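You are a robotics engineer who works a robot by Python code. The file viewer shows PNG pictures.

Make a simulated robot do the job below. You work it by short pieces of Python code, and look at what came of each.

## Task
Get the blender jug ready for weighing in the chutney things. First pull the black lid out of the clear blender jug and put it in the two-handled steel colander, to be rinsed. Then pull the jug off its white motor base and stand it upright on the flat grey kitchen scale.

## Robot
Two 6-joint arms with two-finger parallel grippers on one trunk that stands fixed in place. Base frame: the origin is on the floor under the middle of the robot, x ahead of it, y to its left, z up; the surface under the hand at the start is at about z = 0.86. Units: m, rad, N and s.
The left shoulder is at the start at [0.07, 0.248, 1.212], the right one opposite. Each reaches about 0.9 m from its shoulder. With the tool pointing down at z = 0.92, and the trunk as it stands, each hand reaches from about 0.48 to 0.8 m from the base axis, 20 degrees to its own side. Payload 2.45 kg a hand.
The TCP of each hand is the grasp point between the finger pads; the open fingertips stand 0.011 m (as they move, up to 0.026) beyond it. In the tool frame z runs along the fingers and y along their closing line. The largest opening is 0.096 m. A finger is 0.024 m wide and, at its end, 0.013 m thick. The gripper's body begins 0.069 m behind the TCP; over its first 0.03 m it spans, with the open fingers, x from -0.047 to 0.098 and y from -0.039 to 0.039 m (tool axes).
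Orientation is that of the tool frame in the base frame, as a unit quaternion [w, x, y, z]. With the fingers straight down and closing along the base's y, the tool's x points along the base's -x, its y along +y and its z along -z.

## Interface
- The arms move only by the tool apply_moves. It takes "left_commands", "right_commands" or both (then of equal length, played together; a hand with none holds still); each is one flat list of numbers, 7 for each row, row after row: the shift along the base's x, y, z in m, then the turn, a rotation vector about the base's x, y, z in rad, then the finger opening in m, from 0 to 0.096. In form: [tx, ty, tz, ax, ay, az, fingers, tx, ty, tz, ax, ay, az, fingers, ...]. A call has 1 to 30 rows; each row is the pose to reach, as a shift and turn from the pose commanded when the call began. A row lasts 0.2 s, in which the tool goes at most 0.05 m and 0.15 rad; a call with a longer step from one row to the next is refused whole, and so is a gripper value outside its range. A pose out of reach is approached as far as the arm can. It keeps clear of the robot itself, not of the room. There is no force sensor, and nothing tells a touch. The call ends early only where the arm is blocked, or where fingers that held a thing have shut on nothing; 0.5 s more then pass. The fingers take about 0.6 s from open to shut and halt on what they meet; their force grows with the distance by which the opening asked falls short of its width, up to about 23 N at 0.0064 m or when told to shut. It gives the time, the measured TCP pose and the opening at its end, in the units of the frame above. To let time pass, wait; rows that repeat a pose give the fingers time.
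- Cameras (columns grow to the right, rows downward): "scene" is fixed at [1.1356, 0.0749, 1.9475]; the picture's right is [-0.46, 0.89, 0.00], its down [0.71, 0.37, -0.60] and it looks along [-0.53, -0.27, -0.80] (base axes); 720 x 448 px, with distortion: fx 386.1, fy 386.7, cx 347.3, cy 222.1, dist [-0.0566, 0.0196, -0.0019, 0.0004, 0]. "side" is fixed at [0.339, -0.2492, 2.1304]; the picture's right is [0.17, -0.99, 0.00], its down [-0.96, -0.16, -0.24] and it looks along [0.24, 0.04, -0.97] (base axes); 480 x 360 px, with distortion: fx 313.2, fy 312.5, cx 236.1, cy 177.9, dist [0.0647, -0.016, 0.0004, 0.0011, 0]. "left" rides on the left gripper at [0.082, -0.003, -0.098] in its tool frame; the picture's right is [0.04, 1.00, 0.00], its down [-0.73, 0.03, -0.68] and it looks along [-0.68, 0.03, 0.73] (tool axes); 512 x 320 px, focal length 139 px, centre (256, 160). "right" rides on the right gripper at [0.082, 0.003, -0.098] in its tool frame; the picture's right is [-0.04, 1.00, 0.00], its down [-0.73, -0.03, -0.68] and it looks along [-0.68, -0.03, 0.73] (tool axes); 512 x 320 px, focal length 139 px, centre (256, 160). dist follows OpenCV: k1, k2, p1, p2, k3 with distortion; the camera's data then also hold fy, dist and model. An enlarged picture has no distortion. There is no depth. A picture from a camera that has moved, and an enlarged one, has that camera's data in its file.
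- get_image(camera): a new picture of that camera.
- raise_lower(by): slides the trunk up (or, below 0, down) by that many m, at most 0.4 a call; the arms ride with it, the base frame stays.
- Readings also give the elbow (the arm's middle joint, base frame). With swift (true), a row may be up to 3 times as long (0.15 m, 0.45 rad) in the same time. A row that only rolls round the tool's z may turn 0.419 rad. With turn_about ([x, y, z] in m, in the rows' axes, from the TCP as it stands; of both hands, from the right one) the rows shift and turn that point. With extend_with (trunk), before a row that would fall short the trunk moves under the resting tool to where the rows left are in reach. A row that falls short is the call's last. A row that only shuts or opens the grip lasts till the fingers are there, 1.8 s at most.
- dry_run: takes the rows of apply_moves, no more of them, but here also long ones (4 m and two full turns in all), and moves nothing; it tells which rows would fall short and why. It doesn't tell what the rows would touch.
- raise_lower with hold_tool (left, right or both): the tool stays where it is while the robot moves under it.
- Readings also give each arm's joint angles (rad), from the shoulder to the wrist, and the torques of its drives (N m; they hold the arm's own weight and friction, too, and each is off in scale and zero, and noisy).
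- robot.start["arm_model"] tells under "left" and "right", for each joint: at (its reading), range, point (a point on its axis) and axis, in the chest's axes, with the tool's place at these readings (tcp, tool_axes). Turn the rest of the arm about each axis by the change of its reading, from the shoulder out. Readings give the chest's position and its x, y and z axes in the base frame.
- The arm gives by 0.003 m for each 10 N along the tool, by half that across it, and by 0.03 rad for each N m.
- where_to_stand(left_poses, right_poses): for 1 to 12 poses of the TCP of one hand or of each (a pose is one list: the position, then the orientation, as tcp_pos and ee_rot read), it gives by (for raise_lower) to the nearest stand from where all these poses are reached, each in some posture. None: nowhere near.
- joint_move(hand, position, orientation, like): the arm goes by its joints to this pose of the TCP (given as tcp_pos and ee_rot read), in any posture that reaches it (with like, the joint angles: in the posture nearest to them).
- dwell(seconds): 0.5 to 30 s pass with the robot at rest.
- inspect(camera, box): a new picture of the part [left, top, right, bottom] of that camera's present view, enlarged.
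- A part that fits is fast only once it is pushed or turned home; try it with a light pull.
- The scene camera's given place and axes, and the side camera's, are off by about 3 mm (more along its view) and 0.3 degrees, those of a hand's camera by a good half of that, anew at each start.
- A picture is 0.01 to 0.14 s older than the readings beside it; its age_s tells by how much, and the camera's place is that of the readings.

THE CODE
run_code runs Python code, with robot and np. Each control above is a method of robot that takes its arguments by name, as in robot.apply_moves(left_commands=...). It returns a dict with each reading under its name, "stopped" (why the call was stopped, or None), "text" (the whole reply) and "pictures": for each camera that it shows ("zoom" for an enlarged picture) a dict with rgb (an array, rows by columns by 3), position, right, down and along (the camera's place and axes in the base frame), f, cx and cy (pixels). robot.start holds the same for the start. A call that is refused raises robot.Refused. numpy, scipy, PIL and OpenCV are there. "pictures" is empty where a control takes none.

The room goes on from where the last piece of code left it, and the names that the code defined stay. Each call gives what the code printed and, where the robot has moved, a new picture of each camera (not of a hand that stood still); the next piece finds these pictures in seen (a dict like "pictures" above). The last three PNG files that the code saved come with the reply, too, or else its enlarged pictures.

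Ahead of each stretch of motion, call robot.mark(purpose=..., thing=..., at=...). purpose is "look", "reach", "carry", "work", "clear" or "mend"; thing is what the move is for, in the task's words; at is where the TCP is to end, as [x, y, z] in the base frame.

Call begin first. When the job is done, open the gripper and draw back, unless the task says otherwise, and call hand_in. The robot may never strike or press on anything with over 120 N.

Request:
begin()

```text
The code runs in /workdir/runs/start0.
time: 0.0
left_tcp_pos: [0.5634, 0.2473, 1.3012]
left_ee_rot: [0.0, 0.0, 1.0, 0.001]
left_gripper_width: 0.0959
left_joint angles: [2.731, 0.0, 0.0, 1.372, 0.0, -1.358, 0.0]
left_joint torques: [17.34, 0.08, 0.48, -8.71, -0.04, 0.15, 0.11]
left_elbow: [0.2474, 0.2474, 1.5449]
right_tcp_pos: [0.4397, -0.4881, 1.457]
right_ee_rot: [-0.001, 0.0, 1.0, 0.001]
right_gripper_width: 0.0958
right_joint angles: [2.971, 0.44, 0.0, 1.03, -0.457, -1.887, -0.234]
right_joint torques: [10.33, -9.94, 1.84, -6.29, 0.07, -0.01, -0.05]
right_elbow: [0.161, -0.4082, 1.5414]
trunk travel left (down, up): [-0.696, 0.144]
chest position: [0.004, -0.0017, 1.2116]
chest axes: [[1.0, 0.0002, -0.0031], [-0.0002, 1.0, 0.001], [0.0031, -0.001, 1.0]]
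at 0 s; pictures: scene, right, left, side
```

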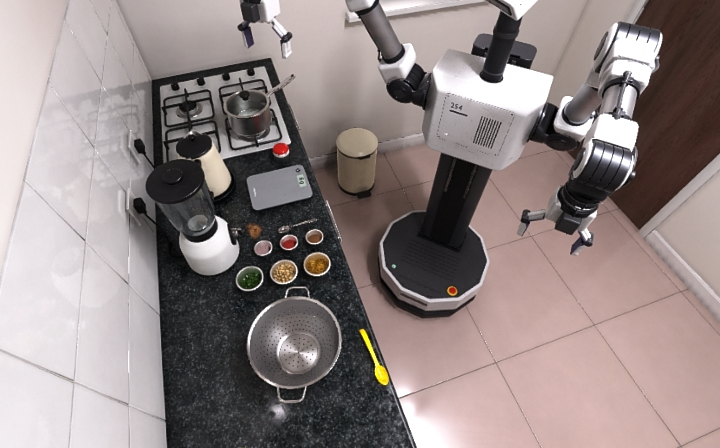

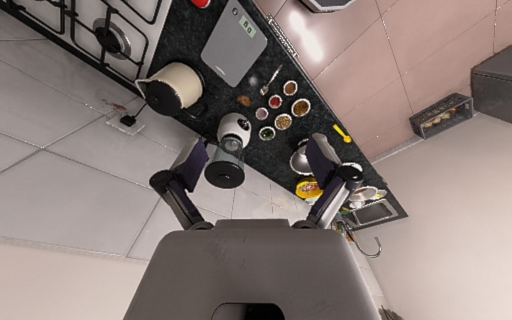

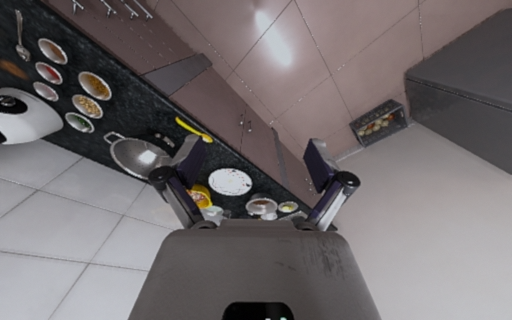

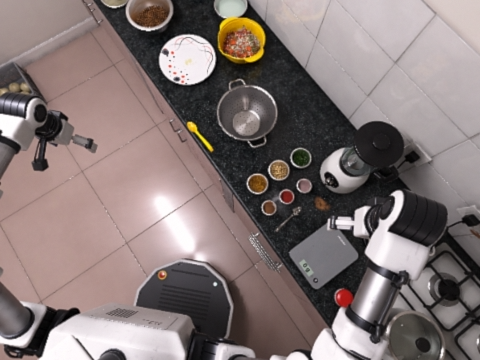

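```python
print(robot.start.keys())
print(robot.start['arm_model'])
for k,v in robot.start['pictures'].items():
    print(k,{a:(b if a!='rgb' else b.shape) for a,b in v.items()})
from PIL import Image
Z={}
def insp(cam,box,name):
    r=robot.inspect(camera=cam,box=box)
    p=r['pictures']['zoom']
    Z[name]=p
    Image.fromarray(p['rgb']).save(name+'.png')
    print(name,{a:(b if a!='rgb' else b.shape) for a,b in p.items()})
    return p
insp('scene',[130,140,270,280],'sc_bl')
insp('side',[305,105,425,205],'si_bl')
insp('right',[180,100,290,200],'r_bl')
```

```text
dict_keys(['stopped', 'text', 'time', 'left_tcp_pos', 'left_ee_rot', 'left_gripper_width', 'left_joint angles', 'left_joint torques', 'left_elbow', 'right_tcp_pos', 'right_ee_rot', 'right_gripper_width', 'right_joint angles', 'right_joint torques', 'right_elbow', 'trunk travel left (down, up)', 'chest position', 'chest axes', 'pictures', 'arm_model'])
{'left': {'at': [2.73109, 0.0, 0.0, 1.37148, 0.0, -1.35769, 0.0], 'range': [[-1.15192, 2.96706], [-0.40143, 2.56563], [0.0, 0.0], [0.03491, 2.51327], [-2.86234, 2.86234], [-2.00713, 2.00713], [-3.00197, 3.00197]], 'point': [[0.0662, 0.1771, 0.0003], [0.0662, 0.2494, 0.0002], [0.1109, 0.2495, 0.1037], [0.2435, 0.2498, 0.333], [0.3474, 0.2498, 0.3428], [0.5544, 0.2498, 0.2991], [0.5547, 0.2497, 0.2441]], 'axis': [[0.0, -1.0, 0.001], [-0.9182, 0.0004, 0.3961], [0.0, 0.0, 0.0], [0.0, 1.0, -0.0011], [-0.9785, 0.0002, 0.2064], [0.0, -1.0, 0.001], [-0.0052, 0.001, 1.0]], 'slides': [False, False, False, False, False, False, False], 'tcp': [0.5555, 0.2495, 0.0925], 'tool_axes': [[-1.0, 0.0, -0.0052], [0.0, 1.0, -0.001], [0.0052, -0.001, -1.0]]}, 'right': {'at': [2.97003, 0.43982, 0.0, 1.0294, -0.45693, -1.8874, -0.23318], 'range': [[-1.15192, 2.96706], [-0.40143, 2.56563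], [0.0, 0.0], [0.03491, 2.51327], [-2.86234, 2.86234], [-2.00713, 2.00713], [-3.00197, 3.00197]], 'point': [[0.0662, -0.1747, 0.0006], [0.0662, -0.247, 0.0007], [0.0833, -0.2949, 0.1013], [0.1537, -0.4067, 0.3309], [0.2339, -0.4398, 0.3888], [0.4292, -0.4862, 0.4557], [0.4295, -0.4862, 0.4007]], 'axis': [[0.0, -1.0, 0.001], [0.9859, -0.0002, -0.1675], [0.0, 0.0, 0.0], [0.0713, 0.9053, 0.4188], [0.923, -0.2191, 0.3163], [-0.2308, -0.973, -0.0004], [0.0052, -0.0008, -1.0]], 'slides': [False, False, False, False, False, False, False], 'tcp': [0.4303, -0.4863, 0.2491], 'tool_axes': [[-1.0, -0.0003, -0.0052], [-0.0003, 1.0, -0.0008], [0.0052, -0.0008, -1.0]]}}
scene {'position': array([1.1356, 0.0749, 1.9475]), 'right': array([-0.4562,  0.8899,  0.    ]), 'down': array([ 0.7139,  0.366 , -0.5971]), 'along': array([-0.5313, -0.2724, -0.8022]), 'f': 386.1, 'cx': 347.3, 'cy': 222.1, 'fy': 386.7, 'dist': array([-0.0566,  0.0196, -0.0019,  0.0004,  0.    ]), 'model': 'radial', 'age_s': 0.111, 'rgb': (448, 720, 3)}
right {'position': array([ 0.358 , -0.4857,  1.5555]), 'right': array([3.810e-02, 9.993e-01, 6.000e-04]), 'down': array([ 0.7351, -0.0283,  0.6774]), 'along': array([ 0.6769, -0.0253, -0.7356]), 'f': 138.6, 'cx': 256.0, 'cy': 160.0, 'age_s': 0.12, 'rgb': (320, 512, 3)}
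left {'position': array([0.4813, 0.2437, 1.3991]), 'right': array([-4.010e-02,  9.992e-01, -3.000e-04]), 'down': array([0.7343, 0.0296, 0.6781]), 'along': array([ 0.6776,  0.0269, -0.735 ]), 'f': 138.6, 'cx': 256.0, 'cy': 160.0, 'age_s': 0.119, 'rgb': (320, 512, 3)}
side {'position': array([ 0.339 , -0.2492,  2.1304]), 'right': array([ 0.1666, -0.986 ,  0.    ]), 'down': array([-0.9561, -0.1616, -0.2443]), 'along': array([ 0.2409,  0.0407, -0.9697]), 'f': 313.2, 'cx': 236.1, 'cy': 177.9, 'fy': 312.5, 'dist': array([ 0.0647, -0.016 ,  0.0004,  0.0011,  0.    ]), 'model': 'radial', 'age_s': 0.112, 'rgb': (360, 480, 3)}
sc_bl {'position': array([1.1356, 0.0749, 1.9475]), 'right': array([-0.4562,  0.8899,  0.    ]), 'down': array([ 0.7139,  0.366 , -0.5971]), 'along': array([-0.5313, -0.2724, -0.8022]), 'f': 1219.9, 'cx': 832.2, 'cy': 262.9, 'age_s': 0.111, 'rgb': (450, 720, 3)}
si_bl {'position': array([ 0.339 , -0.2492,  2.1304]), 'right': array([ 0.1666, -0.986 ,  0.    ]), 'down': array([-0.9561, -0.1616, -0.2443]), 'along': array([ 0.2409,  0.0407, -0.9697]), 'f': 1126.2, 'cx': -215.1, 'cy': 260.9, 'age_s': 0.112, 'rgb': (358, 480, 3)}
r_bl {'position': array([ 0.358 , -0.4857,  1.5555]), 'right': array([3.810e-02, 9.993e-01, 6.000e-04]), 'down': array([ 0.7351, -0.0283,  0.6774]), 'along': array([ 0.6769, -0.0253, -0.7356]), 'f': 443.4, 'cx': 323.2, 'cy': 192.0, 'age_s': 0.12, 'rgb': (320, 512, 3)}
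at 0 s; pictures: sc_bl.png, si_bl.png, r_bl.png
```

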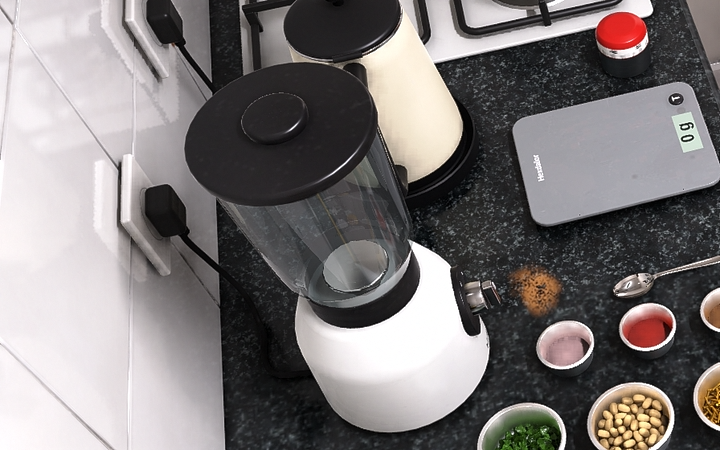

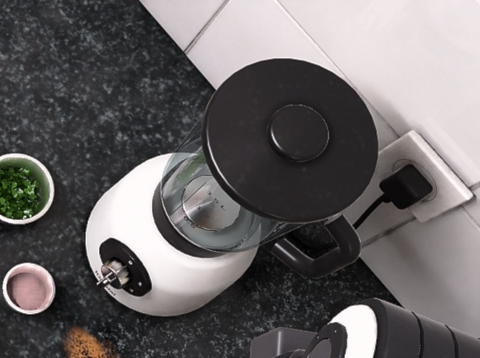

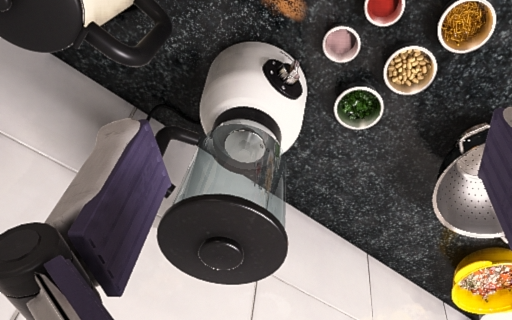

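```python
insp('scene',[135,150,225,215],'sc_lid')
insp('side',[340,112,420,192],'si_lid')
insp('right',[200,125,260,195],'r_lid')
```

```text
sc_lid {'position': array([1.1356, 0.0749, 1.9475]), 'right': array([-0.4562,  0.8899,  0.    ]), 'down': array([ 0.7139,  0.366 , -0.5971]), 'along': array([-0.5313, -0.2724, -0.8022]), 'f': 2633.3, 'cx': 1516.4, 'cy': 497.5, 'age_s': 0.111, 'rgb': (450, 720, 3)}
si_lid {'position': array([ 0.339 , -0.2492,  2.1304]), 'right': array([ 0.1666, -0.986 ,  0.    ]), 'down': array([-0.9561, -0.1616, -0.2443]), 'along': array([ 0.2409,  0.0407, -0.9697]), 'f': 1413.8, 'cx': -398.4, 'cy': 295.0, 'age_s': 0.112, 'rgb': (358, 480, 3)}
r_lid {'position': array([ 0.358 , -0.4857,  1.5555]), 'right': array([3.810e-02, 9.993e-01, 6.000e-04]), 'down': array([ 0.7351, -0.0283,  0.6774]), 'along': array([ 0.6769, -0.0253, -0.7356]), 'f': 633.5, 'cx': 374.9, 'cy': 160.0, 'age_s': 0.12, 'rgb': (320, 512, 3)}
at 0 s; pictures: sc_lid.png, si_lid.png, r_lid.png
```

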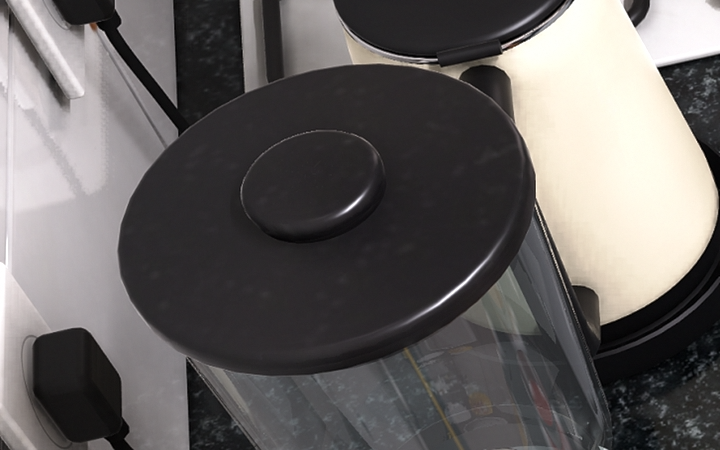

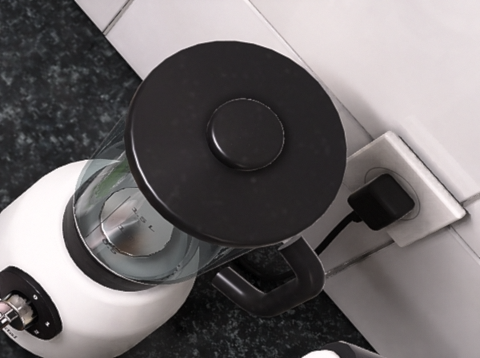

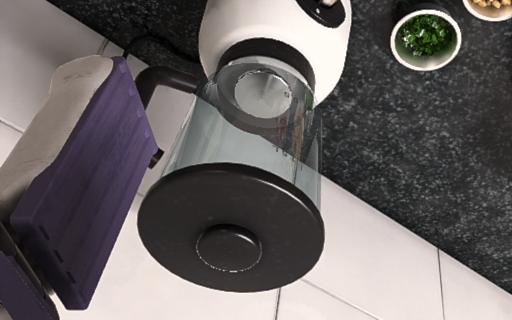

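```python
import cv2
S=robot.start['pictures']
def ray(p,u,v):
    x=(u-p['cx'])/p['f']; y=(v-p['cy'])/p.get('fy',p['f'])
    if 'dist' in p:
        K=np.array([[p['f'],0,p['cx']],[0,p['fy'],p['cy']],[0,0,1]])
        x,y=cv2.undistortPoints(np.array([[[u,v]]],float),K,np.array(p['dist']))[0,0]
    d=np.array(p['along'])+x*np.array(p['right'])+y*np.array(p['down'])
    return np.array(p['position']),d/np.linalg.norm(d)
def tri(*obs):
    A=np.zeros((3,3));b=np.zeros(3);rs=[]
    for p,u,v in obs:
        o,d=ray(p,u,v);M=np.eye(3)-np.outer(d,d);A+=M;b+=M@o;rs.append((o,M))
    X=np.linalg.solve(A,b)
    return X,[round(float(np.linalg.norm(M@(X-o))),4) for o,M in rs]
def onz(p,u,v,z):
    o,d=ray(p,u,v);return o+d*(z-o[2])/d[2]
def proj(p,X):
    X=np.atleast_2d(X)-p['position']
    z=X@p['along'];x=X@p['right']/z;y=X@p['down']/z
    if 'dist' in p:
        k1,k2,p1,p2,k3=p['dist'];r2=x*x+y*y;s=1+k1*r2+k2*r2**2
        x,y=x*s+2*p1*x*y+p2*(r2+2*x*x),y*s+p1*(r2+2*y*y)+2*p2*x*y
    return np.c_[p['cx']+p['f']*x,p['cy']+p.get('fy',p['f'])*y]
np.set_printoptions(precision=4,suppress=True)
print('knob top',tri((Z['sc_lid'],310,181),(Z['si_lid'],248,133),(Z['r_lid'],229,250)))
print('lid top',tri((Z['sc_lid'],322,212),(Z['si_lid'],238,141),(Z['r_lid'],231,231)))
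insp('scene',[235,140,335,230],'sc_scale')
insp('scene',[230,275,360,410],'sc_col')
insp('side',[205,70,295,155],'si_col')
```

```text
knob top (array([ 0.7417, -0.6182,  1.2418]), [0.0048, 0.0005, 0.0051])
lid top (array([ 0.742 , -0.6199,  1.2236]), [0.0057, 0.0009, 0.006])
sc_scale {'position': array([1.1356, 0.0749, 1.9475]), 'right': array([-0.4562,  0.8899,  0.    ]), 'down': array([ 0.7139,  0.366 , -0.5971]), 'along': array([-0.5313, -0.2724, -0.8022]), 'f': 1920.4, 'cx': 671.6, 'cy': 410.0, 'age_s': 0.111, 'rgb': (450, 720, 3)}
sc_col {'position': array([1.1356, 0.0749, 1.9475]), 'right': array([-0.4562,  0.8899,  0.    ]), 'down': array([ 0.7139,  0.366 , -0.5971]), 'along': array([-0.5313, -0.2724, -0.8022]), 'f': 1252.9, 'cx': 533.3, 'cy': -171.8, 'age_s': 0.111, 'rgb': (450, 720, 3)}
si_col {'position': array([ 0.339 , -0.2492,  2.1304]), 'right': array([ 0.1666, -0.986 ,  0.    ]), 'down': array([-0.9561, -0.1616, -0.2443]), 'along': array([ 0.2409,  0.0407, -0.9697]), 'f': 1329.2, 'cx': 181.3, 'cy': 455.6, 'age_s': 0.112, 'rgb': (358, 480, 3)}
at 0 s; pictures: sc_scale.png, sc_col.png, si_col.png
```

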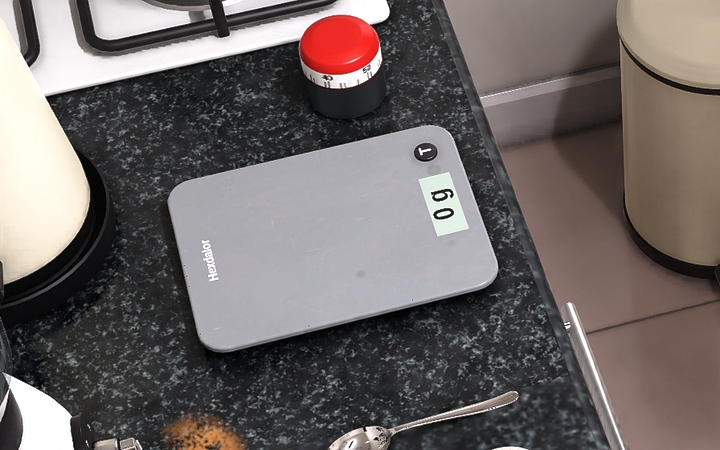

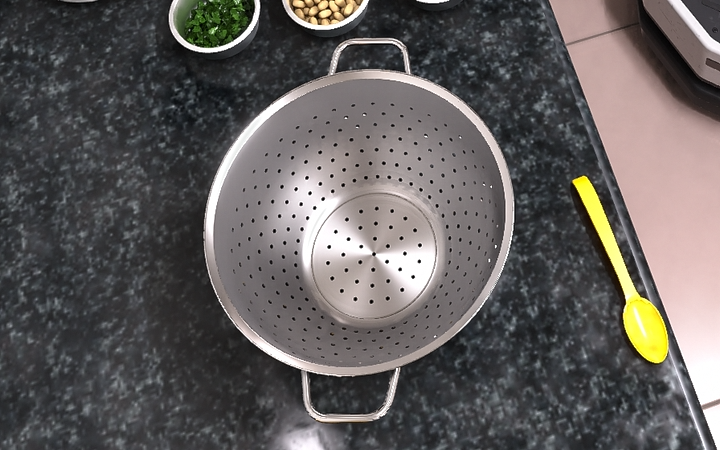

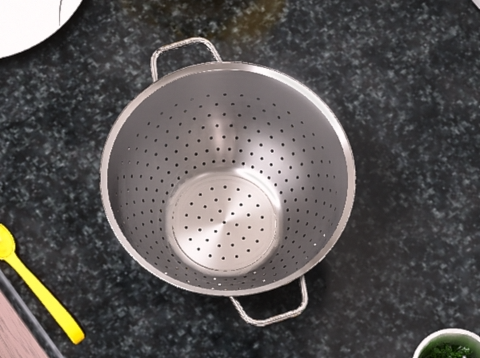

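```python
insp('side',[275,205,375,300],'si_scale')
insp('right',[120,0,290,130],'r_scale')
insp('left',[0,40,130,170],'l_bl')
```

```text
si_scale {'position': array([ 0.339 , -0.2492,  2.1304]), 'right': array([ 0.1666, -0.986 ,  0.    ]), 'down': array([-0.9561, -0.1616, -0.2443]), 'along': array([ 0.2409,  0.0407, -0.9697]), 'f': 1190.3, 'cx': -93.5, 'cy': -101.8, 'age_s': 0.112, 'rgb': (358, 480, 3)}
r_scale {'position': array([ 0.358 , -0.4857,  1.5555]), 'right': array([0.0381, 0.9993, 0.0006]), 'down': array([ 0.7351, -0.0283,  0.6774]), 'along': array([ 0.6769, -0.0253, -0.7356]), 'f': 341.1, 'cx': 381.5, 'cy': 393.8, 'age_s': 0.12, 'rgb': (320, 512, 3)}
l_bl {'position': array([0.4813, 0.2437, 1.3991]), 'right': array([-0.0401,  0.9992, -0.0003]), 'down': array([0.7343, 0.0296, 0.6781]), 'along': array([ 0.6776,  0.0269, -0.735 ]), 'f': 341.1, 'cx': 630.2, 'cy': 295.4, 'age_s': 0.119, 'rgb': (320, 512, 3)}
at 0 s; pictures: si_scale.png, r_scale.png, l_bl.png
```

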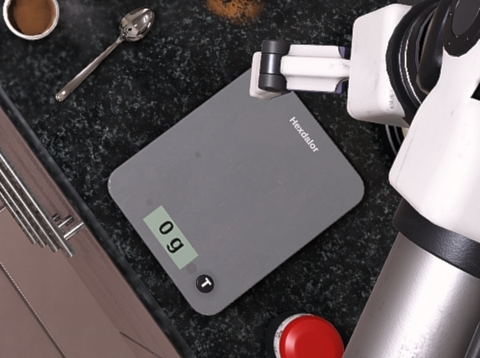

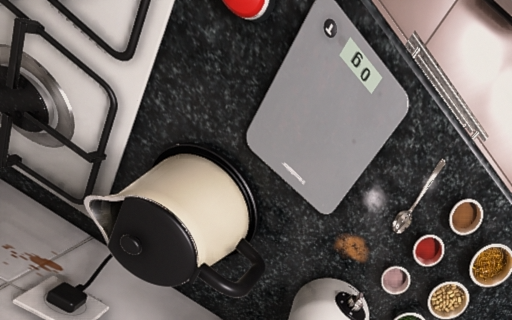

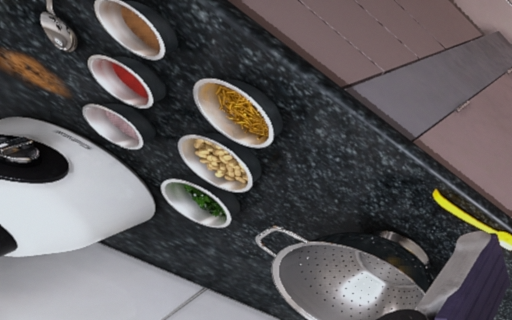

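```python
print('T btn',tri((Z['sc_scale'],425,152),(Z['si_scale'],205,284),(Z['r_scale'],330,28)))
print('T btn2',tri((Z['sc_scale'],425,152),(Z['si_scale'],205,284)))
print('disp c1',tri((Z['sc_scale'],438,236),(Z['si_scale'],161,206),(Z['r_scale'],371,94)))
print('disp c2',tri((Z['sc_scale'],469,229),(Z['si_scale'],143,219),(Z['r_scale'],382,77)))
print('spot',tri((Z['sc_scale'],361,274),(Z['si_scale'],198,155)))
print('logo',tri((Z['sc_scale'],210,260),(Z['si_scale'],304,135),(Z['r_scale'],294,173)))
print('col centre',tri((Z['sc_col'],374,254),(Z['si_col'],225,222)))
print('col handle1',tri((Z['sc_col'],371,40),(Z['si_col'],280,318)))
print('col handle2',tri((Z['sc_col'],348,418),(Z['si_col'],181,43)))
print('kettle knob',tri((Z['sc_bl'],335,2),(Z['r_scale'],131,243)))
zs=0.88
for n,pts in [('sc_scale',[(165,186),(447,122),(505,282),(207,355)]),('si_scale',[(103,183),(205,320),(369,190)]),('r_scale',[(244,139),(327,217),(412,103)])]:
    print(n,[onz(Z[n],u,v,zs) for u,v in pts])
```

```text
T btn (array([ 0.3075, -0.5541,  0.8989]), [0.0046, 0.001, 0.0036])
T btn2 (array([ 0.3081, -0.5561,  0.8977]), [0.0027, 0.0027])
disp c1 (array([ 0.3743, -0.5033,  0.8963]), [0.0037, 0.001, 0.0027])
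disp c2 (array([ 0.3579, -0.4868,  0.8963]), [0.0037, 0.0009, 0.0035])
spot (array([ 0.431 , -0.5359,  0.8945]), [0.002, 0.002])
logo (array([ 0.4682, -0.6385,  0.8937]), [0.0047, 0.0002, 0.0048])
col centre (array([ 0.8932, -0.1999,  0.8908]), [0.0003, 0.0003])
col handle1 (array([ 0.7637, -0.2689,  0.9926]), [0.0007, 0.0007])
col handle2 (array([ 1.0235, -0.1314,  0.9909]), [0.0018, 0.0018])
kettle knob (array([ 0.5047, -0.8246,  1.0919]), [0.0039, 0.0039])
sc_scale [array([ 0.4154, -0.7264,  0.88  ]), array([ 0.2593, -0.5713,  0.88  ]), array([ 0.3805, -0.4488,  0.88  ]), array([ 0.5355, -0.6025,  0.88  ])]
si_scale [array([ 0.3872, -0.4447,  0.88  ]), array([ 0.2726, -0.5615,  0.88  ]), array([ 0.4255, -0.7132,  0.88  ])]
r_scale [array([ 0.4192, -0.7071,  0.88  ]), array([ 0.5381, -0.5915,  0.88  ]), array([ 0.3856, -0.4403,  0.88  ])]
at 0 s; pictures: none, as the robot has not moved
```

```python
def show(p,name,g=0.6,sc=2,crop=None):
    im=p['rgb']
    if crop: im=im[crop[1]:crop[3],crop[0]:crop[2]]
    im=(255*(im/255.)**g).astype(np.uint8)
    im=cv2.resize(im,None,fx=sc,fy=sc,interpolation=cv2.INTER_CUBIC)
    Image.fromarray(im).save(name+'.png')
def zoom(cam,box,name):
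    p=robot.inspect(camera=cam,box=box)['pictures']['zoom'];Z[name]=p;return p
show(zoom('side',[355,150,410,190],'si_h'),'a',0.5,2)
show(zoom('right',[195,125,255,165],'r_h'),'b',0.5,2)
show(zoom('right',[200,158,250,190],'r_k'),'c',0.5,2)
for n in ['si_h','r_h','r_k']: print(n,Z[n]['f'],Z[n]['cx'],Z[n]['cy'])
```

```text
si_h 2824.6 -1060.0 249.9
r_h 1108.5 504.0 280.0
r_k 1385.7 566.0 20.0
at 0 s; pictures: a.png, b.png, c.png
```

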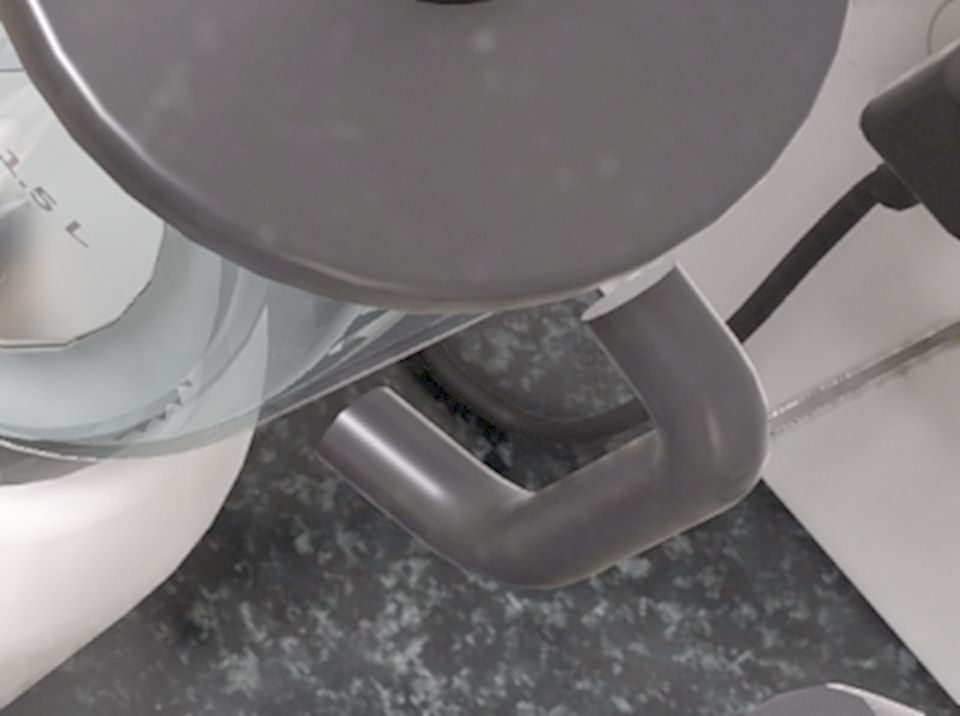

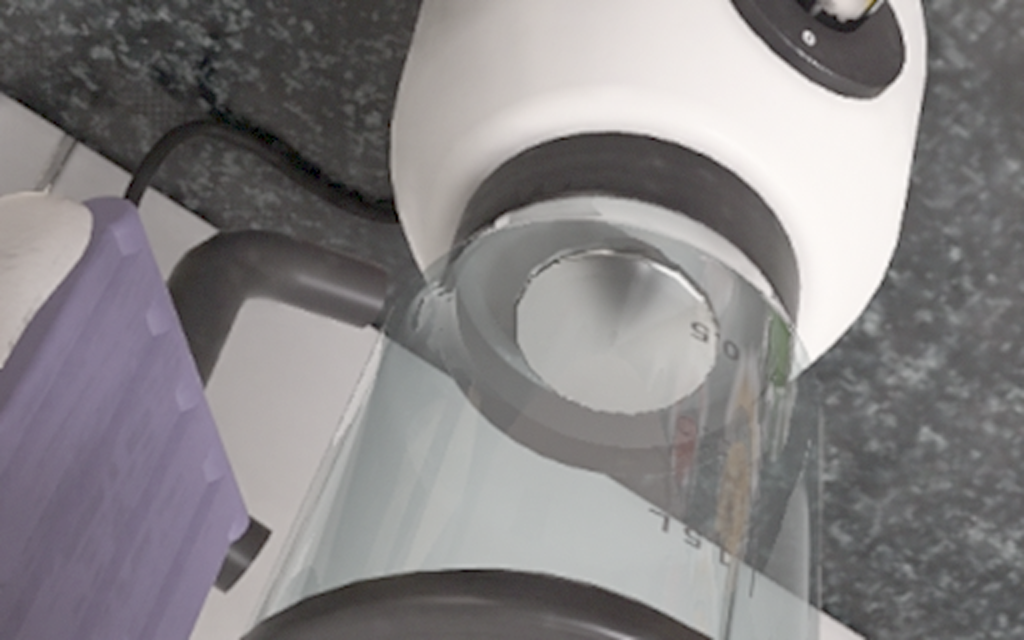

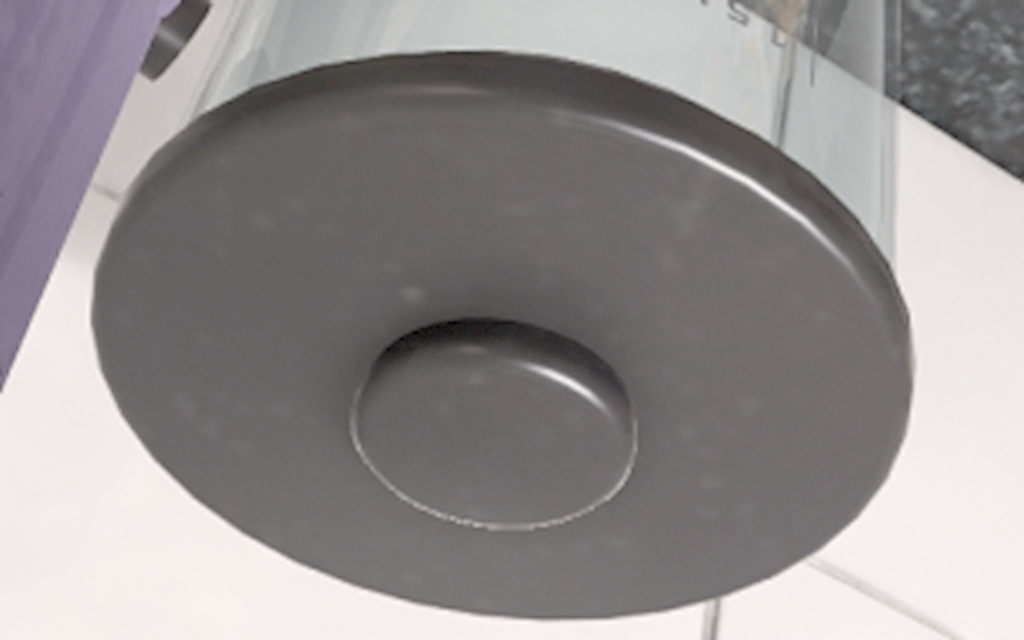

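```python
from scipy.optimize import least_squares
from scipy.spatial.transform import Rotation as Rot
obs=[ [('sc_scale',425,152),('si_scale',205,284),('r_scale',330,28)],
[('sc_scale',438,236),('si_scale',161,206),('r_scale',371,94)],
[('sc_scale',469,229),('si_scale',143,219),('r_scale',382,77)],
[('sc_scale',361,274),('si_scale',198,155)],
[('sc_scale',210,260),('si_scale',304,135),('r_scale',294,173)],
[('sc_col',374,254),('si_col',225,222)],
[('sc_col',371,40),('si_col',280,318),('l_bl',266,231)],
[('sc_col',348,418),('si_col',181,43)],
[('sc_lid',312,186),('si_lid',246,134),('r_k',247,212)],
[('sc_bl',355,267),('si_lid',137,222),('r_h',308,166)],
[('sc_bl',565,344),('si_bl',28,289),('r_bl',341,44),('l_bl',113,126)],
[('sc_bl',647,327),('r_scale',428,250),('l_bl',121,81)],
[('sc_bl',630,421),('r_bl',410,70),('l_bl',215,163)],
]
def camof(n): return {'sc':0,'si':1,'r':2,'l':3}[n.split('_')[0]]
def corr(p,c):
    R=Rot.from_rotvec(c[3:]).as_matrix();q=dict(p)
    q['position']=p['position']+c[:3]
    for k in['right','down','along']:q[k]=R@p[k]
    return q
sig=np.array([[.003]*3+[.005]*3]*2+[[.0018]*3+[.003]*3]*2)
X0=np.array([tri(*[(Z[n],u,v) for n,u,v in o])[0] for o in obs])
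def res(x):
    c=x[:24].reshape(4,6);X=x[24:].reshape(-1,3);r=list((c/sig).ravel())
    for o,P in zip(obs,X):
        for n,u,v in o:
            r+=list((proj(corr(Z[n],c[camof(n)]),P)[0]-[u,v])/1.0)
    return np.array(r)
sol=least_squares(res,np.r_[np.zeros(24),X0.ravel()],loss='soft_l1')
C=sol.x[:24].reshape(4,6);print(C);print(sol.x[24:].reshape(-1,3));print(sol.fun[24:].round(1))
def P(n): return corr(Z[n],C[camof(n)])
def circ(c,r,n=200):
    t=np.linspace(0,2*np.pi,n);return np.c_[c[0]+r*np.cos(t),c[1]+r*np.sin(t),np.full(n,c[2])]
print('handle low end',tri((P('si_h'),177,208),(P('r_h'),192,149)))
print('handle top end',tri((P('si_h'),315,146),(P('r_h'),122,278)))
print('handle low corner',tri((P('si_h'),258,268),(P('r_h'),116,134)))
```

```text
[[-0.0002  0.0015 -0.0035  0.0036 -0.0026 -0.0032]
 [-0.0007  0.0001  0.0011  0.0023  0.002   0.0046]
 [ 0.0003 -0.0005 -0.0001 -0.001  -0.0005 -0.0009]
 [ 0.     -0.0001  0.0005 -0.0003 -0.0005 -0.0006]]
[[ 0.3048 -0.5542  0.884 ]
 [ 0.3727 -0.5022  0.8828]
 [ 0.3561 -0.4856  0.8825]
 [ 0.429  -0.5333  0.882 ]
 [ 0.4679 -0.6383  0.8824]
 [ 0.8939 -0.1945  0.8819]
 [ 0.7639 -0.2642  0.9826]
 [ 1.0244 -0.1254  0.9842]
 [ 0.7427 -0.6163  1.2353]
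 [ 0.7416 -0.6153  1.0365]
 [ 0.6581 -0.4696  0.8916]
 [ 0.6019 -0.4071  0.8906]
 [ 0.7041 -0.3614  0.8963]]
[ 0.1 -0.  -0.1 -0.  -0.3  0.1 -0.2  0.   0.  -0.4  0.3 -0.8 -0.2 -0.
 -0.3  0.4  0.   0.3 -0.2 -0.  -0.3  0.1 -0.2 -0.1 -0.5 -0.1 -0.3 -0.2
  0.1  0.   0.1 -0.   0.6  0.8  0.4  0.4 -0.6  0.7 -0.7 -0.1 -1.3  0.2
  0.2  0.1  0.5 -0.2  0.  -0.  -0.1 -0.1  0.  -0.2  0.1 -0.2  0.5  0.4
  1.   0.   0.5  0.3 -0.1 -0.2  0.1  0.1 -0.1  0.5 -0.1 -0.3  0.3 -1.1
 -1.   0.5  1.   0.2]
handle low end (array([ 0.692 , -0.663 ,  1.0867]), [0.0017, 0.0017])
handle top end (array([ 0.6883, -0.6705,  1.1885]), [0.0005, 0.0005])
handle low corner (array([ 0.6681, -0.6895,  1.1047]), [0.0004, 0.0004])
at 0 s; pictures: none, as the robot has not moved
```

```python
def fitcirc(pts,x0):
    def r(x):
        return [np.linalg.norm(onz(P(n),u,v,x[2])[:2]-x[:2])-x[3] for n,u,v in pts]
    s=least_squares(r,x0);return s.x,np.round(s.fun*1000,1)
knob=[('sc_lid',*p) for p in[(241,195),(250,165),(280,140),(325,130),(365,141),(384,170),(370,212),(330,237),(295,242),(258,226)]]+[('si_lid',*p) for p in[(244,98),(272,109),(284,134),(273,160),(246,171),(217,159),(206,134),(217,108)]]+[('r_k',u/2,v/2) for u,v in[(352,425),(400,497),(510,529),(600,502),(637,435),(590,350),(480,318),(390,345)]]
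print('knob',fitcirc(knob,[.74,-.61,1.23,.024]))
lid=[('sc_lid',*p) for p in[(118,250),(150,165),(250,91),(375,64),(480,91),(535,180),(505,272),(400,350),(270,375),(160,335)]]+[('si_lid',*p) for p in[(228,40),(310,71),(347,150),(320,216),(245,247),(160,214),(124,140),(150,72)]]+[('r_k',u/2,v/2) for u,v in[(91,310),(190,480),(400,597),(600,619),(820,548),(913,370),(790,160),(470,51),(200,116)]]
print('lid',fitcirc(lid,[.74,-.61,1.22,.07]))
col=[('sc_col',*p) for p in[(204,235),(245,128),(365,69),(470,108),(514,208),(465,320),(340,376),(240,330)]]+[('si_col',*p) for p in[(100,180),(140,94),(228,61),(320,97),(355,180),(315,265),(228,296),(138,262)]]
print('col',fitcirc(col,[.89,-.19,.98,.11]))
colb=[('sc_col',*p) for p in[(312,260),(378,193),(437,252),(370,319)]]+[('si_col',*p) for p in[(172,222),(225,172),(277,222),(224,271)]]
print('colb',fitcirc(colb,[.89,-.19,.88,.05]))
def overlay(p,curves,name,g=0.6,sc=2):
    im=(255*(p['rgb']/255.)**g).astype(np.uint8)
    im=cv2.resize(im,None,fx=sc,fy=sc,interpolation=cv2.INTER_CUBIC)
    cols=[(255,0,0),(0,255,0),(0,128,255),(255,255,0),(255,0,255),(0,255,255)]
    for i,c in enumerate(curves):
        for u,v in proj(p,c)*sc:
            if abs(u)<5000 and abs(v)<5000: cv2.circle(im,(int(round(u)),int(round(v))),1,cols[i%6],-1)
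    Image.fromarray(im).save(name+'.png')
B=np.array([.7422,-.6158])
cs=[circ([*B,1.2353],.024,40),circ([*B,1.216],.070,60),circ([*B,1.0365],.05,40),circ([*B,1.01],.05,40),circ([*B,1.05],.056,40),circ([*B,.865],.088,40)]
overlay(P('sc_bl'),cs,'a');overlay(P('si_bl'),cs,'b');overlay(P('r_lid'),cs,'c')
```

```text
knob (array([ 0.7423, -0.6154,  1.2363,  0.027 ]), array([-1.3,  0.9,  2.1,  0.8, -1.5, -2.1,  0.7,  1.9,  1.3, -1.7, -1.4,
       -0.7, -1.5, -2.3, -0.4,  0.9, -0.2, -1.6, -0.9,  2.3,  3. , -0.2,
       -2. ,  1.6,  2.4,  0. ]))
lid (array([ 0.7422, -0.6149,  1.2219,  0.0761]), array([-1.5,  1.1,  2.2,  1.2, -1.2, -1.9,  1.4,  2.8,  1.7, -1.8, -1.8,
        0.2, -1.1, -2.5, -1.1,  0.6, -0.1, -2.4, -0.9, -1.1,  2.5,  2.6,
       -0.4, -2.8,  0.7,  2.7,  0.8]))
col (array([ 0.8941, -0.1947,  0.9864,  0.1195]), array([ 0.1,  0.1,  0.3, -0.9, -0.3, -2.5,  0.9,  0.5,  1.2, -0.2,  0.3,
        0.2, -1.2, -0.3,  0.4,  1.3]))
colb (array([ 0.8941, -0.1937,  0.8833,  0.053 ]), array([-0.7, -0.5, -0.7, -0.4,  0.1,  1. ,  0.1,  1. ]))
at 0 s; pictures: a.png, b.png, c.png
```

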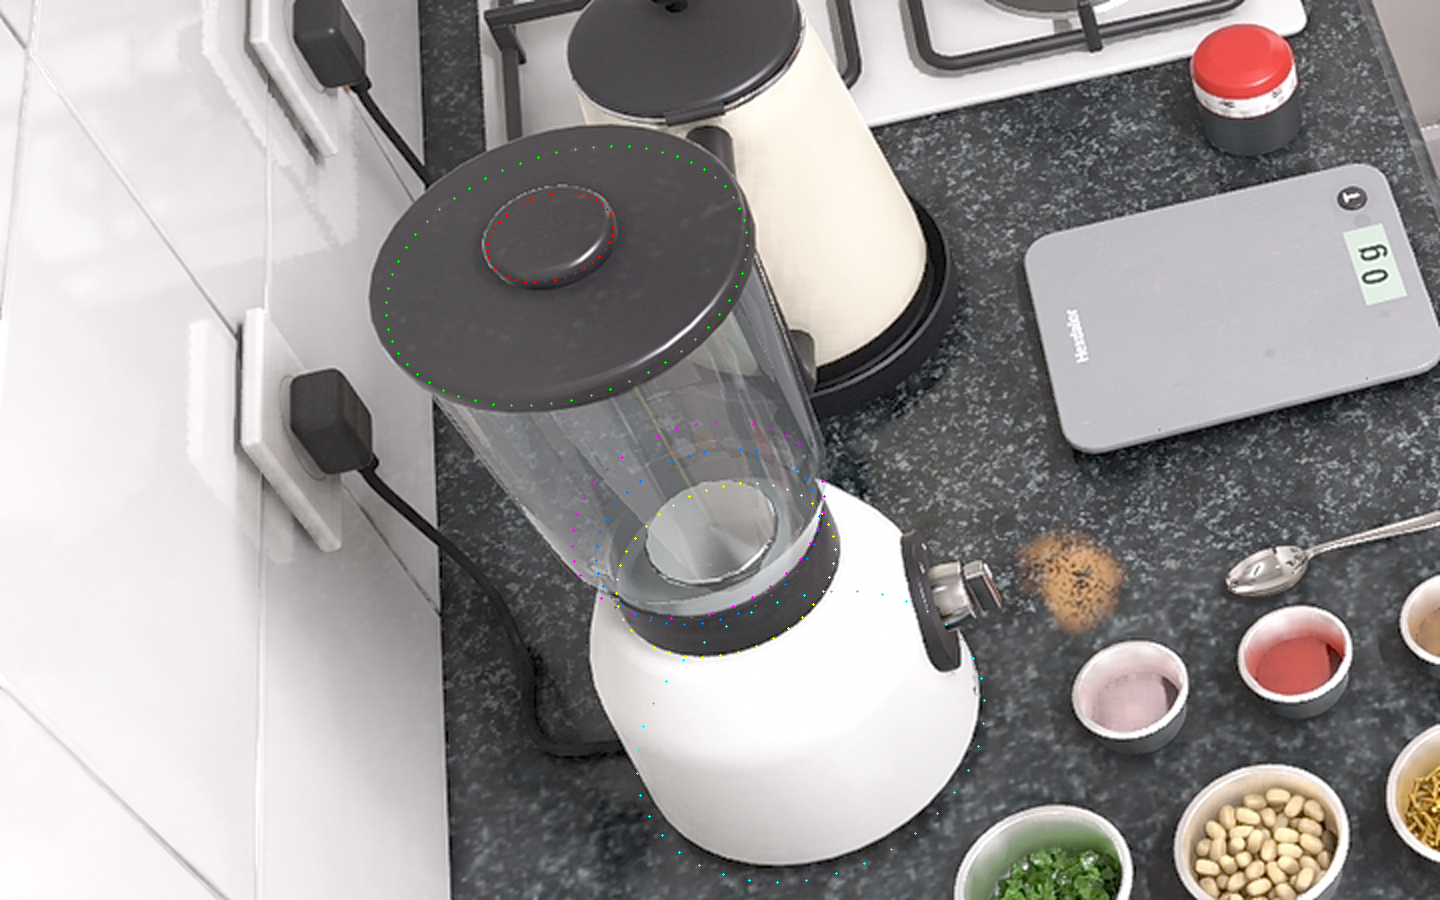

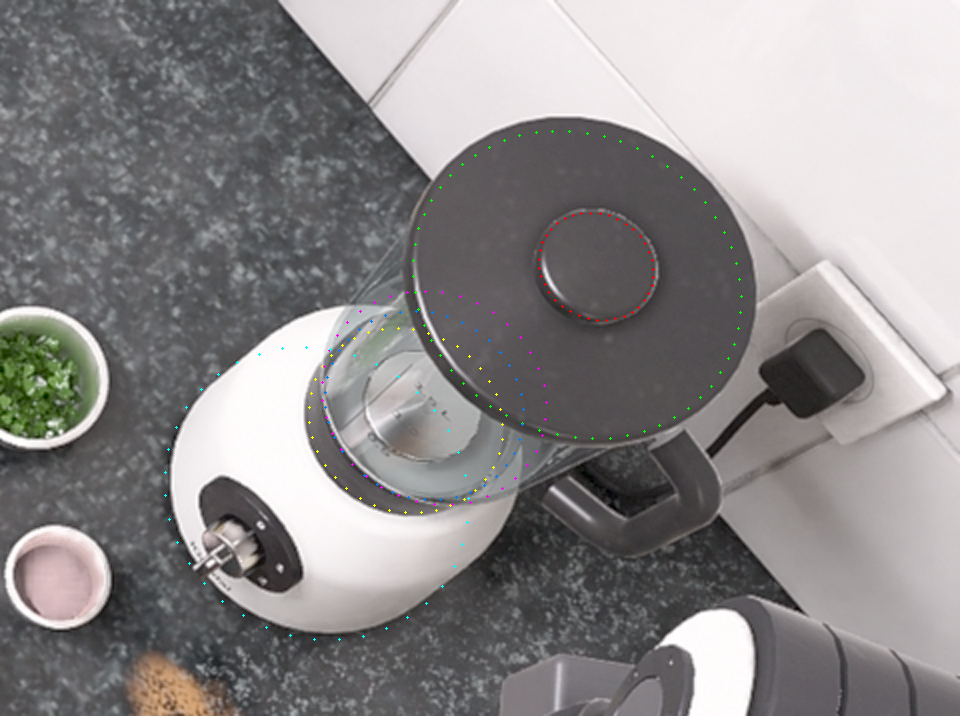

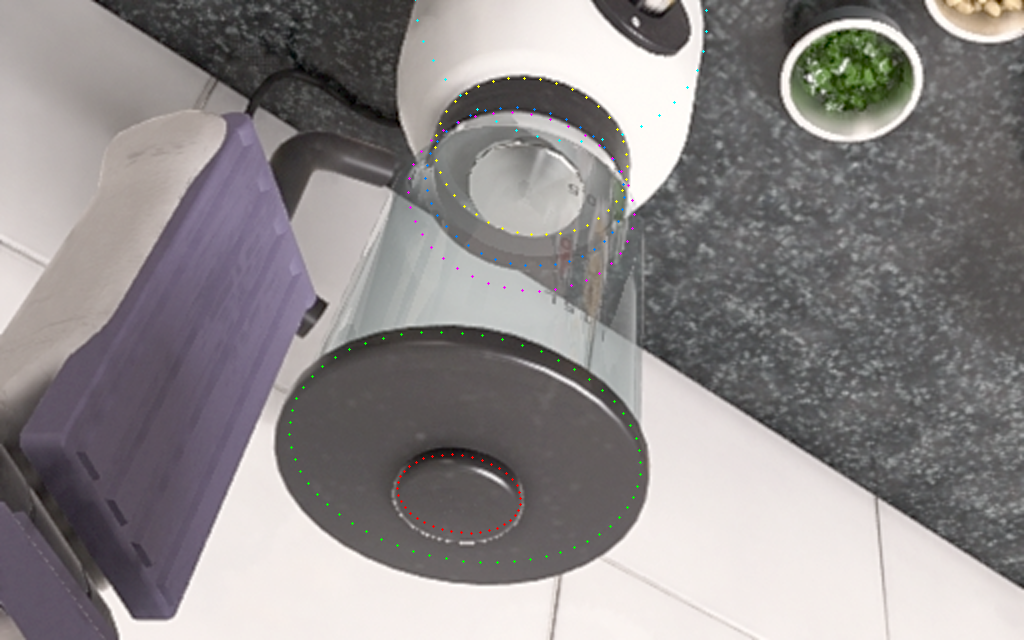

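```python
def fitcyl(pts,x0,rr=0.002):
    # rounded cylinder silhouette: core (r-rr, zlo..zhi-rr) inflated by rr
    rays=[ray(P(n) if isinstance(n,str) else n,u,v) for n,u,v in pts]
    def r(x):
        out=[]
        for o,d in rays:
            zz=np.linspace(x[2],x[3],25)
            Q=o+d*((zz-o[2])/d[2])[:,None]
            rad=np.where(zz>x[3]-rr,x[4]-rr+np.sqrt(np.maximum(rr**2-(zz-(x[3]-rr))**2,0)),x[4])
            out.append(np.min(np.linalg.norm(Q[:,:2]-x[:2],axis=1)-rad))
        return out
    s=least_squares(r,x0,x_scale=0.01);return s.x,np.round(s.fun*1000,1)
for rr in(0.0001,0.003,0.005):
    print('knob',fitcyl(knob,[.742,-.615,1.23,1.242,.025],rr))
    print('lid',fitcyl(lid,[.742,-.615,1.215,1.228,.074],rr))
AM=robot.start['arm_model']['right']
at=np.array(AM['at']);pts_=np.array(AM['point']);axs=np.array(AM['axis']);rng=np.array(AM['range'])
tcp0=np.array(AM['tcp']);R0=np.array(AM['tool_axes']).T
CH0=np.array(robot.start['chest position']);CR=np.array(robot.start['chest axes']).T
def fk(q,dz=0.,full=False):
    R=np.eye(3);t=np.zeros(3);J=[]
    for i in range(7):
        J.append(R@pts_[i]+t)
        if i==2: continue
        Ri=Rot.from_rotvec(axs[i]/np.linalg.norm(axs[i])*(q[i]-at[i])).as_matrix()
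        t=t+R@(pts_[i]-Ri@pts_[i]);R=R@Ri
    o=CH0+[0,0,dz]
    p=o+CR@(R@tcp0+t);Rt=CR@R@R0
    if full: return p,Rt,o+np.array(J)@CR.T
    return p,Rt
q0=np.array(robot.start['right_joint angles'])
print(fk(q0,0,True))
idx=[0,1,3,4,5,6]
def ik(p,R,dz,qs):
    def r(x):
        q=np.zeros(7);q[idx]=x;pp,RR=fk(q,dz)
        return np.r_[pp-p,0.2*Rot.from_matrix(RR@R.T).as_rotvec()]
    s=least_squares(r,np.clip(np.array(qs)[idx],rng[idx,0]+1e-4,rng[idx,1]-1e-4),bounds=(rng[idx,0],rng[idx,1]))
    q=np.zeros(7);q[idx]=s.x;return q,np.linalg.norm(s.fun)
def tool(az,tilt,roll=0):
    # az: horizontal heading of fingers (deg), tilt from straight down; roll 0 = camera under/behind, 180 = camera on top
    a,t=np.radians(az),np.radians(tilt)
    h=np.array([np.cos(a),np.sin(a),0]);z=h*np.sin(t)+np.array([0,0,-np.cos(t)])
    y=np.array([-np.sin(a),np.cos(a),0]);x=np.cross(y,z)
    return np.c_[x,y,z]@Rot.from_euler('z',roll,degrees=True).as_matrix()
def quat(R):
    q=Rot.from_matrix(R).as_quat();return [float(q[3]),*map(float,q[:3])]
def Rq(q): return Rot.from_quat([*q[1:],q[0]]).as_matrix()
# wall line
print([onz(P('si_bl'),u,v,0.86) for u,v in[(139,0),(213,89)]],[onz(P('sc_bl'),u,v,0.86) for u,v in[(210,0),(225,449)]],[onz(P('r_lid'),u,v,0.86) for u,v in[(0,-2),(323,175),(511,305)]])
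```

```text
knob (array([ 0.7422, -0.6154,  1.2322,  1.2401,  0.0245]), array([-0. ,  0.1,  0.4, -0.5, -0.6, -0.5, -0.8, -0.1,  0.1, -0.4, -0.3,
       -0.5, -0.7,  0.1,  0.5,  0.9,  0.4,  0.8,  0.5,  0.5,  0.6, -0.6,
        0.2, -0.2,  0.1, -0.1]))
lid (array([ 0.7421, -0.615 ,  1.2162,  1.2255,  0.0733]), array([-0.2,  0.4,  0.5,  0.1, -0.2, -0.4, -0.1,  0.2,  0.2, -0.3, -0.4,
        0.6, -0.2, -0.3, -0.1,  0.5,  0.6,  0.5,  0.8, -2. ,  0.2,  0.6,
       -0.3, -0.1, -1.1,  0.1,  0.5]))
knob (array([ 0.7423, -0.6154,  1.2323,  1.2416,  0.0246]), array([ 0. ,  0.1,  0.3, -0.5, -0.5, -0.5, -0.7, -0.1,  0.1, -0.5, -0.2,
       -0.3, -0.6, -0.1,  0.5,  0.9,  0.4,  0.7,  0.5,  0.5,  0.4, -0.4,
        0.1, -0.1,  0.2, -0.2]))
lid (array([ 0.7421, -0.6151,  1.2164,  1.227 ,  0.0735]), array([-0.1,  0.5,  0.4,  0.2, -0. , -0.5, -0.1,  0.3,  0.2, -0.4, -0.3,
        0.8, -0. , -0.4, -0.2,  0.5,  0.6,  0.4,  0.8, -2. , -0.1,  0.4,
       -0.1, -0.2, -1. ,  0.1,  0.4]))
knob (array([ 0.7423, -0.6154,  1.2324,  1.2427,  0.0247]), array([ 0.1,  0.2,  0.2, -0.5, -0.3, -0.6, -0.7, -0.1,  0.1, -0.6, -0.1,
       -0.2, -0.4, -0.1,  0.4,  0.9,  0.4,  0.6,  0.6,  0.4,  0.2, -0.2,
        0.1, -0.1,  0.2, -0.3]))
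lid (array([ 0.7421, -0.6151,  1.2165,  1.2279,  0.0736]), array([-0. ,  0.5,  0.4,  0.2,  0.1, -0.6, -0.1,  0.3,  0.2, -0.5, -0.1,
        0.9,  0. , -0.4, -0.3,  0.5,  0.6,  0.3,  0.8, -2. , -0.3,  0.3,
        0.1, -0.3, -1. ,  0.1,  0.3]))
(array([ 0.435 , -0.4882,  1.459 ]), array([[-1.    , -0.0015,  0.0029],
       [-0.0015,  1.    ,  0.0003],
       [-0.0029,  0.0003, -1.    ]]), array([[ 0.0702, -0.1764,  1.2118],
       [ 0.0703, -0.2487,  1.2118],
       [ 0.0876, -0.2967,  1.3124],
       [ 0.1585, -0.4088,  1.5417],
       [ 0.2389, -0.4419,  1.5993],
       [ 0.4343, -0.4883,  1.6656],
       [ 0.4345, -0.4882,  1.6106]]))
[array([ 1.0527, -0.5653,  0.86  ]), array([ 0.9504, -0.6647,  0.86  ])] [array([ 0.4103, -1.2054,  0.86  ]), array([ 0.8995, -0.7167,  0.86  ])] [array([ 0.7152, -0.9538,  0.86  ]), array([ 1.0269, -0.5917,  0.86  ]), array([ 1.3816, -0.2686,  0.86  ])]
at 0 s; pictures: none, as the robot has not moved
```

```python
K=np.array([.7423,-.6154]);COL=np.array([.8941,-.1945])
def tcp_from_corner(c,R,ext=0.0225):
    s=-np.sign(R[2,0]) # side that is lower
    return np.array(c)-R@np.array([s*0.012,0,ext])
seeds=[[2,0.4,0,0.7,0,-0.5,2.8],[2,0.4,0,0.7,0,-0.5,-2.8],[2,0.4,0,0.7,2.5,0.5,0],[2,0.4,0,0.7,-2.5,0.5,0]]
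def allik(p,R,dz):
    out=[]
    for s in seeds:
        q,e=ik(p,R,dz,s)
        if e<2e-3 and not any(np.allclose(q,o,atol=.05) for o in out): out.append(q)
    return [o.round(2) for o in out]
for t in(38,42):
  for az in(-45,-29,-15,0):
    R=tool(az,t,180);p=tcp_from_corner([*K,1.23],R)
    print('lid',t,az,allik(p,R,0.0),allik(p+[0,0,.05],R,0.0))
  for az in(-15,-5,4,15,25):
    R=tool(az,t,180);p=tcp_from_corner([*COL,.925],R)
    print('col',t,az,allik(p,R,-0.1))
show(zoom('scene',[505,160,625,265],'sc_lg'),'a',0.7,1.5)
show(zoom('scene',[225,0,305,65],'sc_rg'),'b',0.7,1.5)
show(zoom('side',[0,90,110,180],'si_lg'),'c',0.7,2)
```

```text
lid 38 -45 [array([ 2.23,  0.44,  0.  ,  0.63, -0.58, -0.96, -2.6 ]), array([2.23, 0.44, 0.  , 0.63, 2.56, 0.96, 0.54])] [array([ 2.09,  0.41,  0.  ,  0.21, -0.45, -1.22, -2.76]), array([2.09, 0.41, 0.  , 0.21, 2.69, 1.22, 0.38])]
lid 38 -29 [array([ 2.28,  0.5 ,  0.  ,  0.7 , -0.43, -0.86, -2.97]), array([2.28, 0.5 , 0.  , 0.7 , 2.72, 0.86, 0.17])] [array([2.23, 0.47, 0.  , 0.45, 2.8 , 1.06, 0.09])]
lid 38 -15 [array([ 2.27,  0.55,  0.  ,  0.65, -0.21, -0.89,  2.93])] [array([ 2.18,  0.51,  0.  ,  0.33, -0.14, -1.13,  2.89])]
lid 38 0 [array([ 2.16,  0.58,  0.  ,  0.42,  0.04, -1.09,  2.55])] []
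col 38 -15 []
col 38 -5 []
col 38 4 []
col 38 15 []
col 38 25 []
lid 42 -45 [array([ 2.29,  0.44,  0.  ,  0.79, -0.72, -0.83, -2.48]), array([2.29, 0.44, 0.  , 0.79, 2.42, 0.83, 0.67])] [array([ 2.27,  0.42,  0.  ,  0.6 , -0.62, -0.98, -2.6 ]), array([2.27, 0.42, 0.  , 0.6 , 2.52, 0.98, 0.54])]
lid 42 -29 [array([ 2.35,  0.51,  0.  ,  0.85, -0.53, -0.72, -2.88]), array([2.35, 0.51, 0.  , 0.85, 2.61, 0.72, 0.26])] [array([ 2.34,  0.49,  0.  ,  0.68, -0.45, -0.87, -2.96]), array([2.34, 0.49, 0.  , 0.68, 2.69, 0.87, 0.18])]
lid 42 -15 [array([ 2.35,  0.57,  0.  ,  0.81, -0.27, -0.74,  2.96]), array([ 2.35,  0.57,  0.  ,  0.82,  2.86,  0.73, -0.17])] [array([ 2.33,  0.54,  0.  ,  0.63, -0.22, -0.9 ,  2.93])]
lid 42 0 [array([ 2.28,  0.61,  0.  ,  0.64,  0.02, -0.91,  2.52])] [array([ 2.18,  0.57,  0.  ,  0.32,  0.07, -1.15,  2.55])]
col 42 -15 [array([ 1.64, -0.13,  0.  ,  0.18, -0.36, -0.8 , -2.58]), array([ 1.64, -0.13,  0.  ,  0.18,  2.78,  0.8 ,  0.56])]
col 42 -5 [array([ 1.77, -0.1 ,  0.  ,  0.46, -0.2 , -0.59, -2.83])]
col 42 4 []
col 42 15 [array([ 1.75, -0.02,  0.  ,  0.43,  0.28, -0.62,  2.74]), array([ 1.75, -0.02,  0.  ,  0.43, -2.86,  0.62, -0.4 ])]
col 42 25 []
at 0 s; pictures: a.png, b.png, c.png
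```

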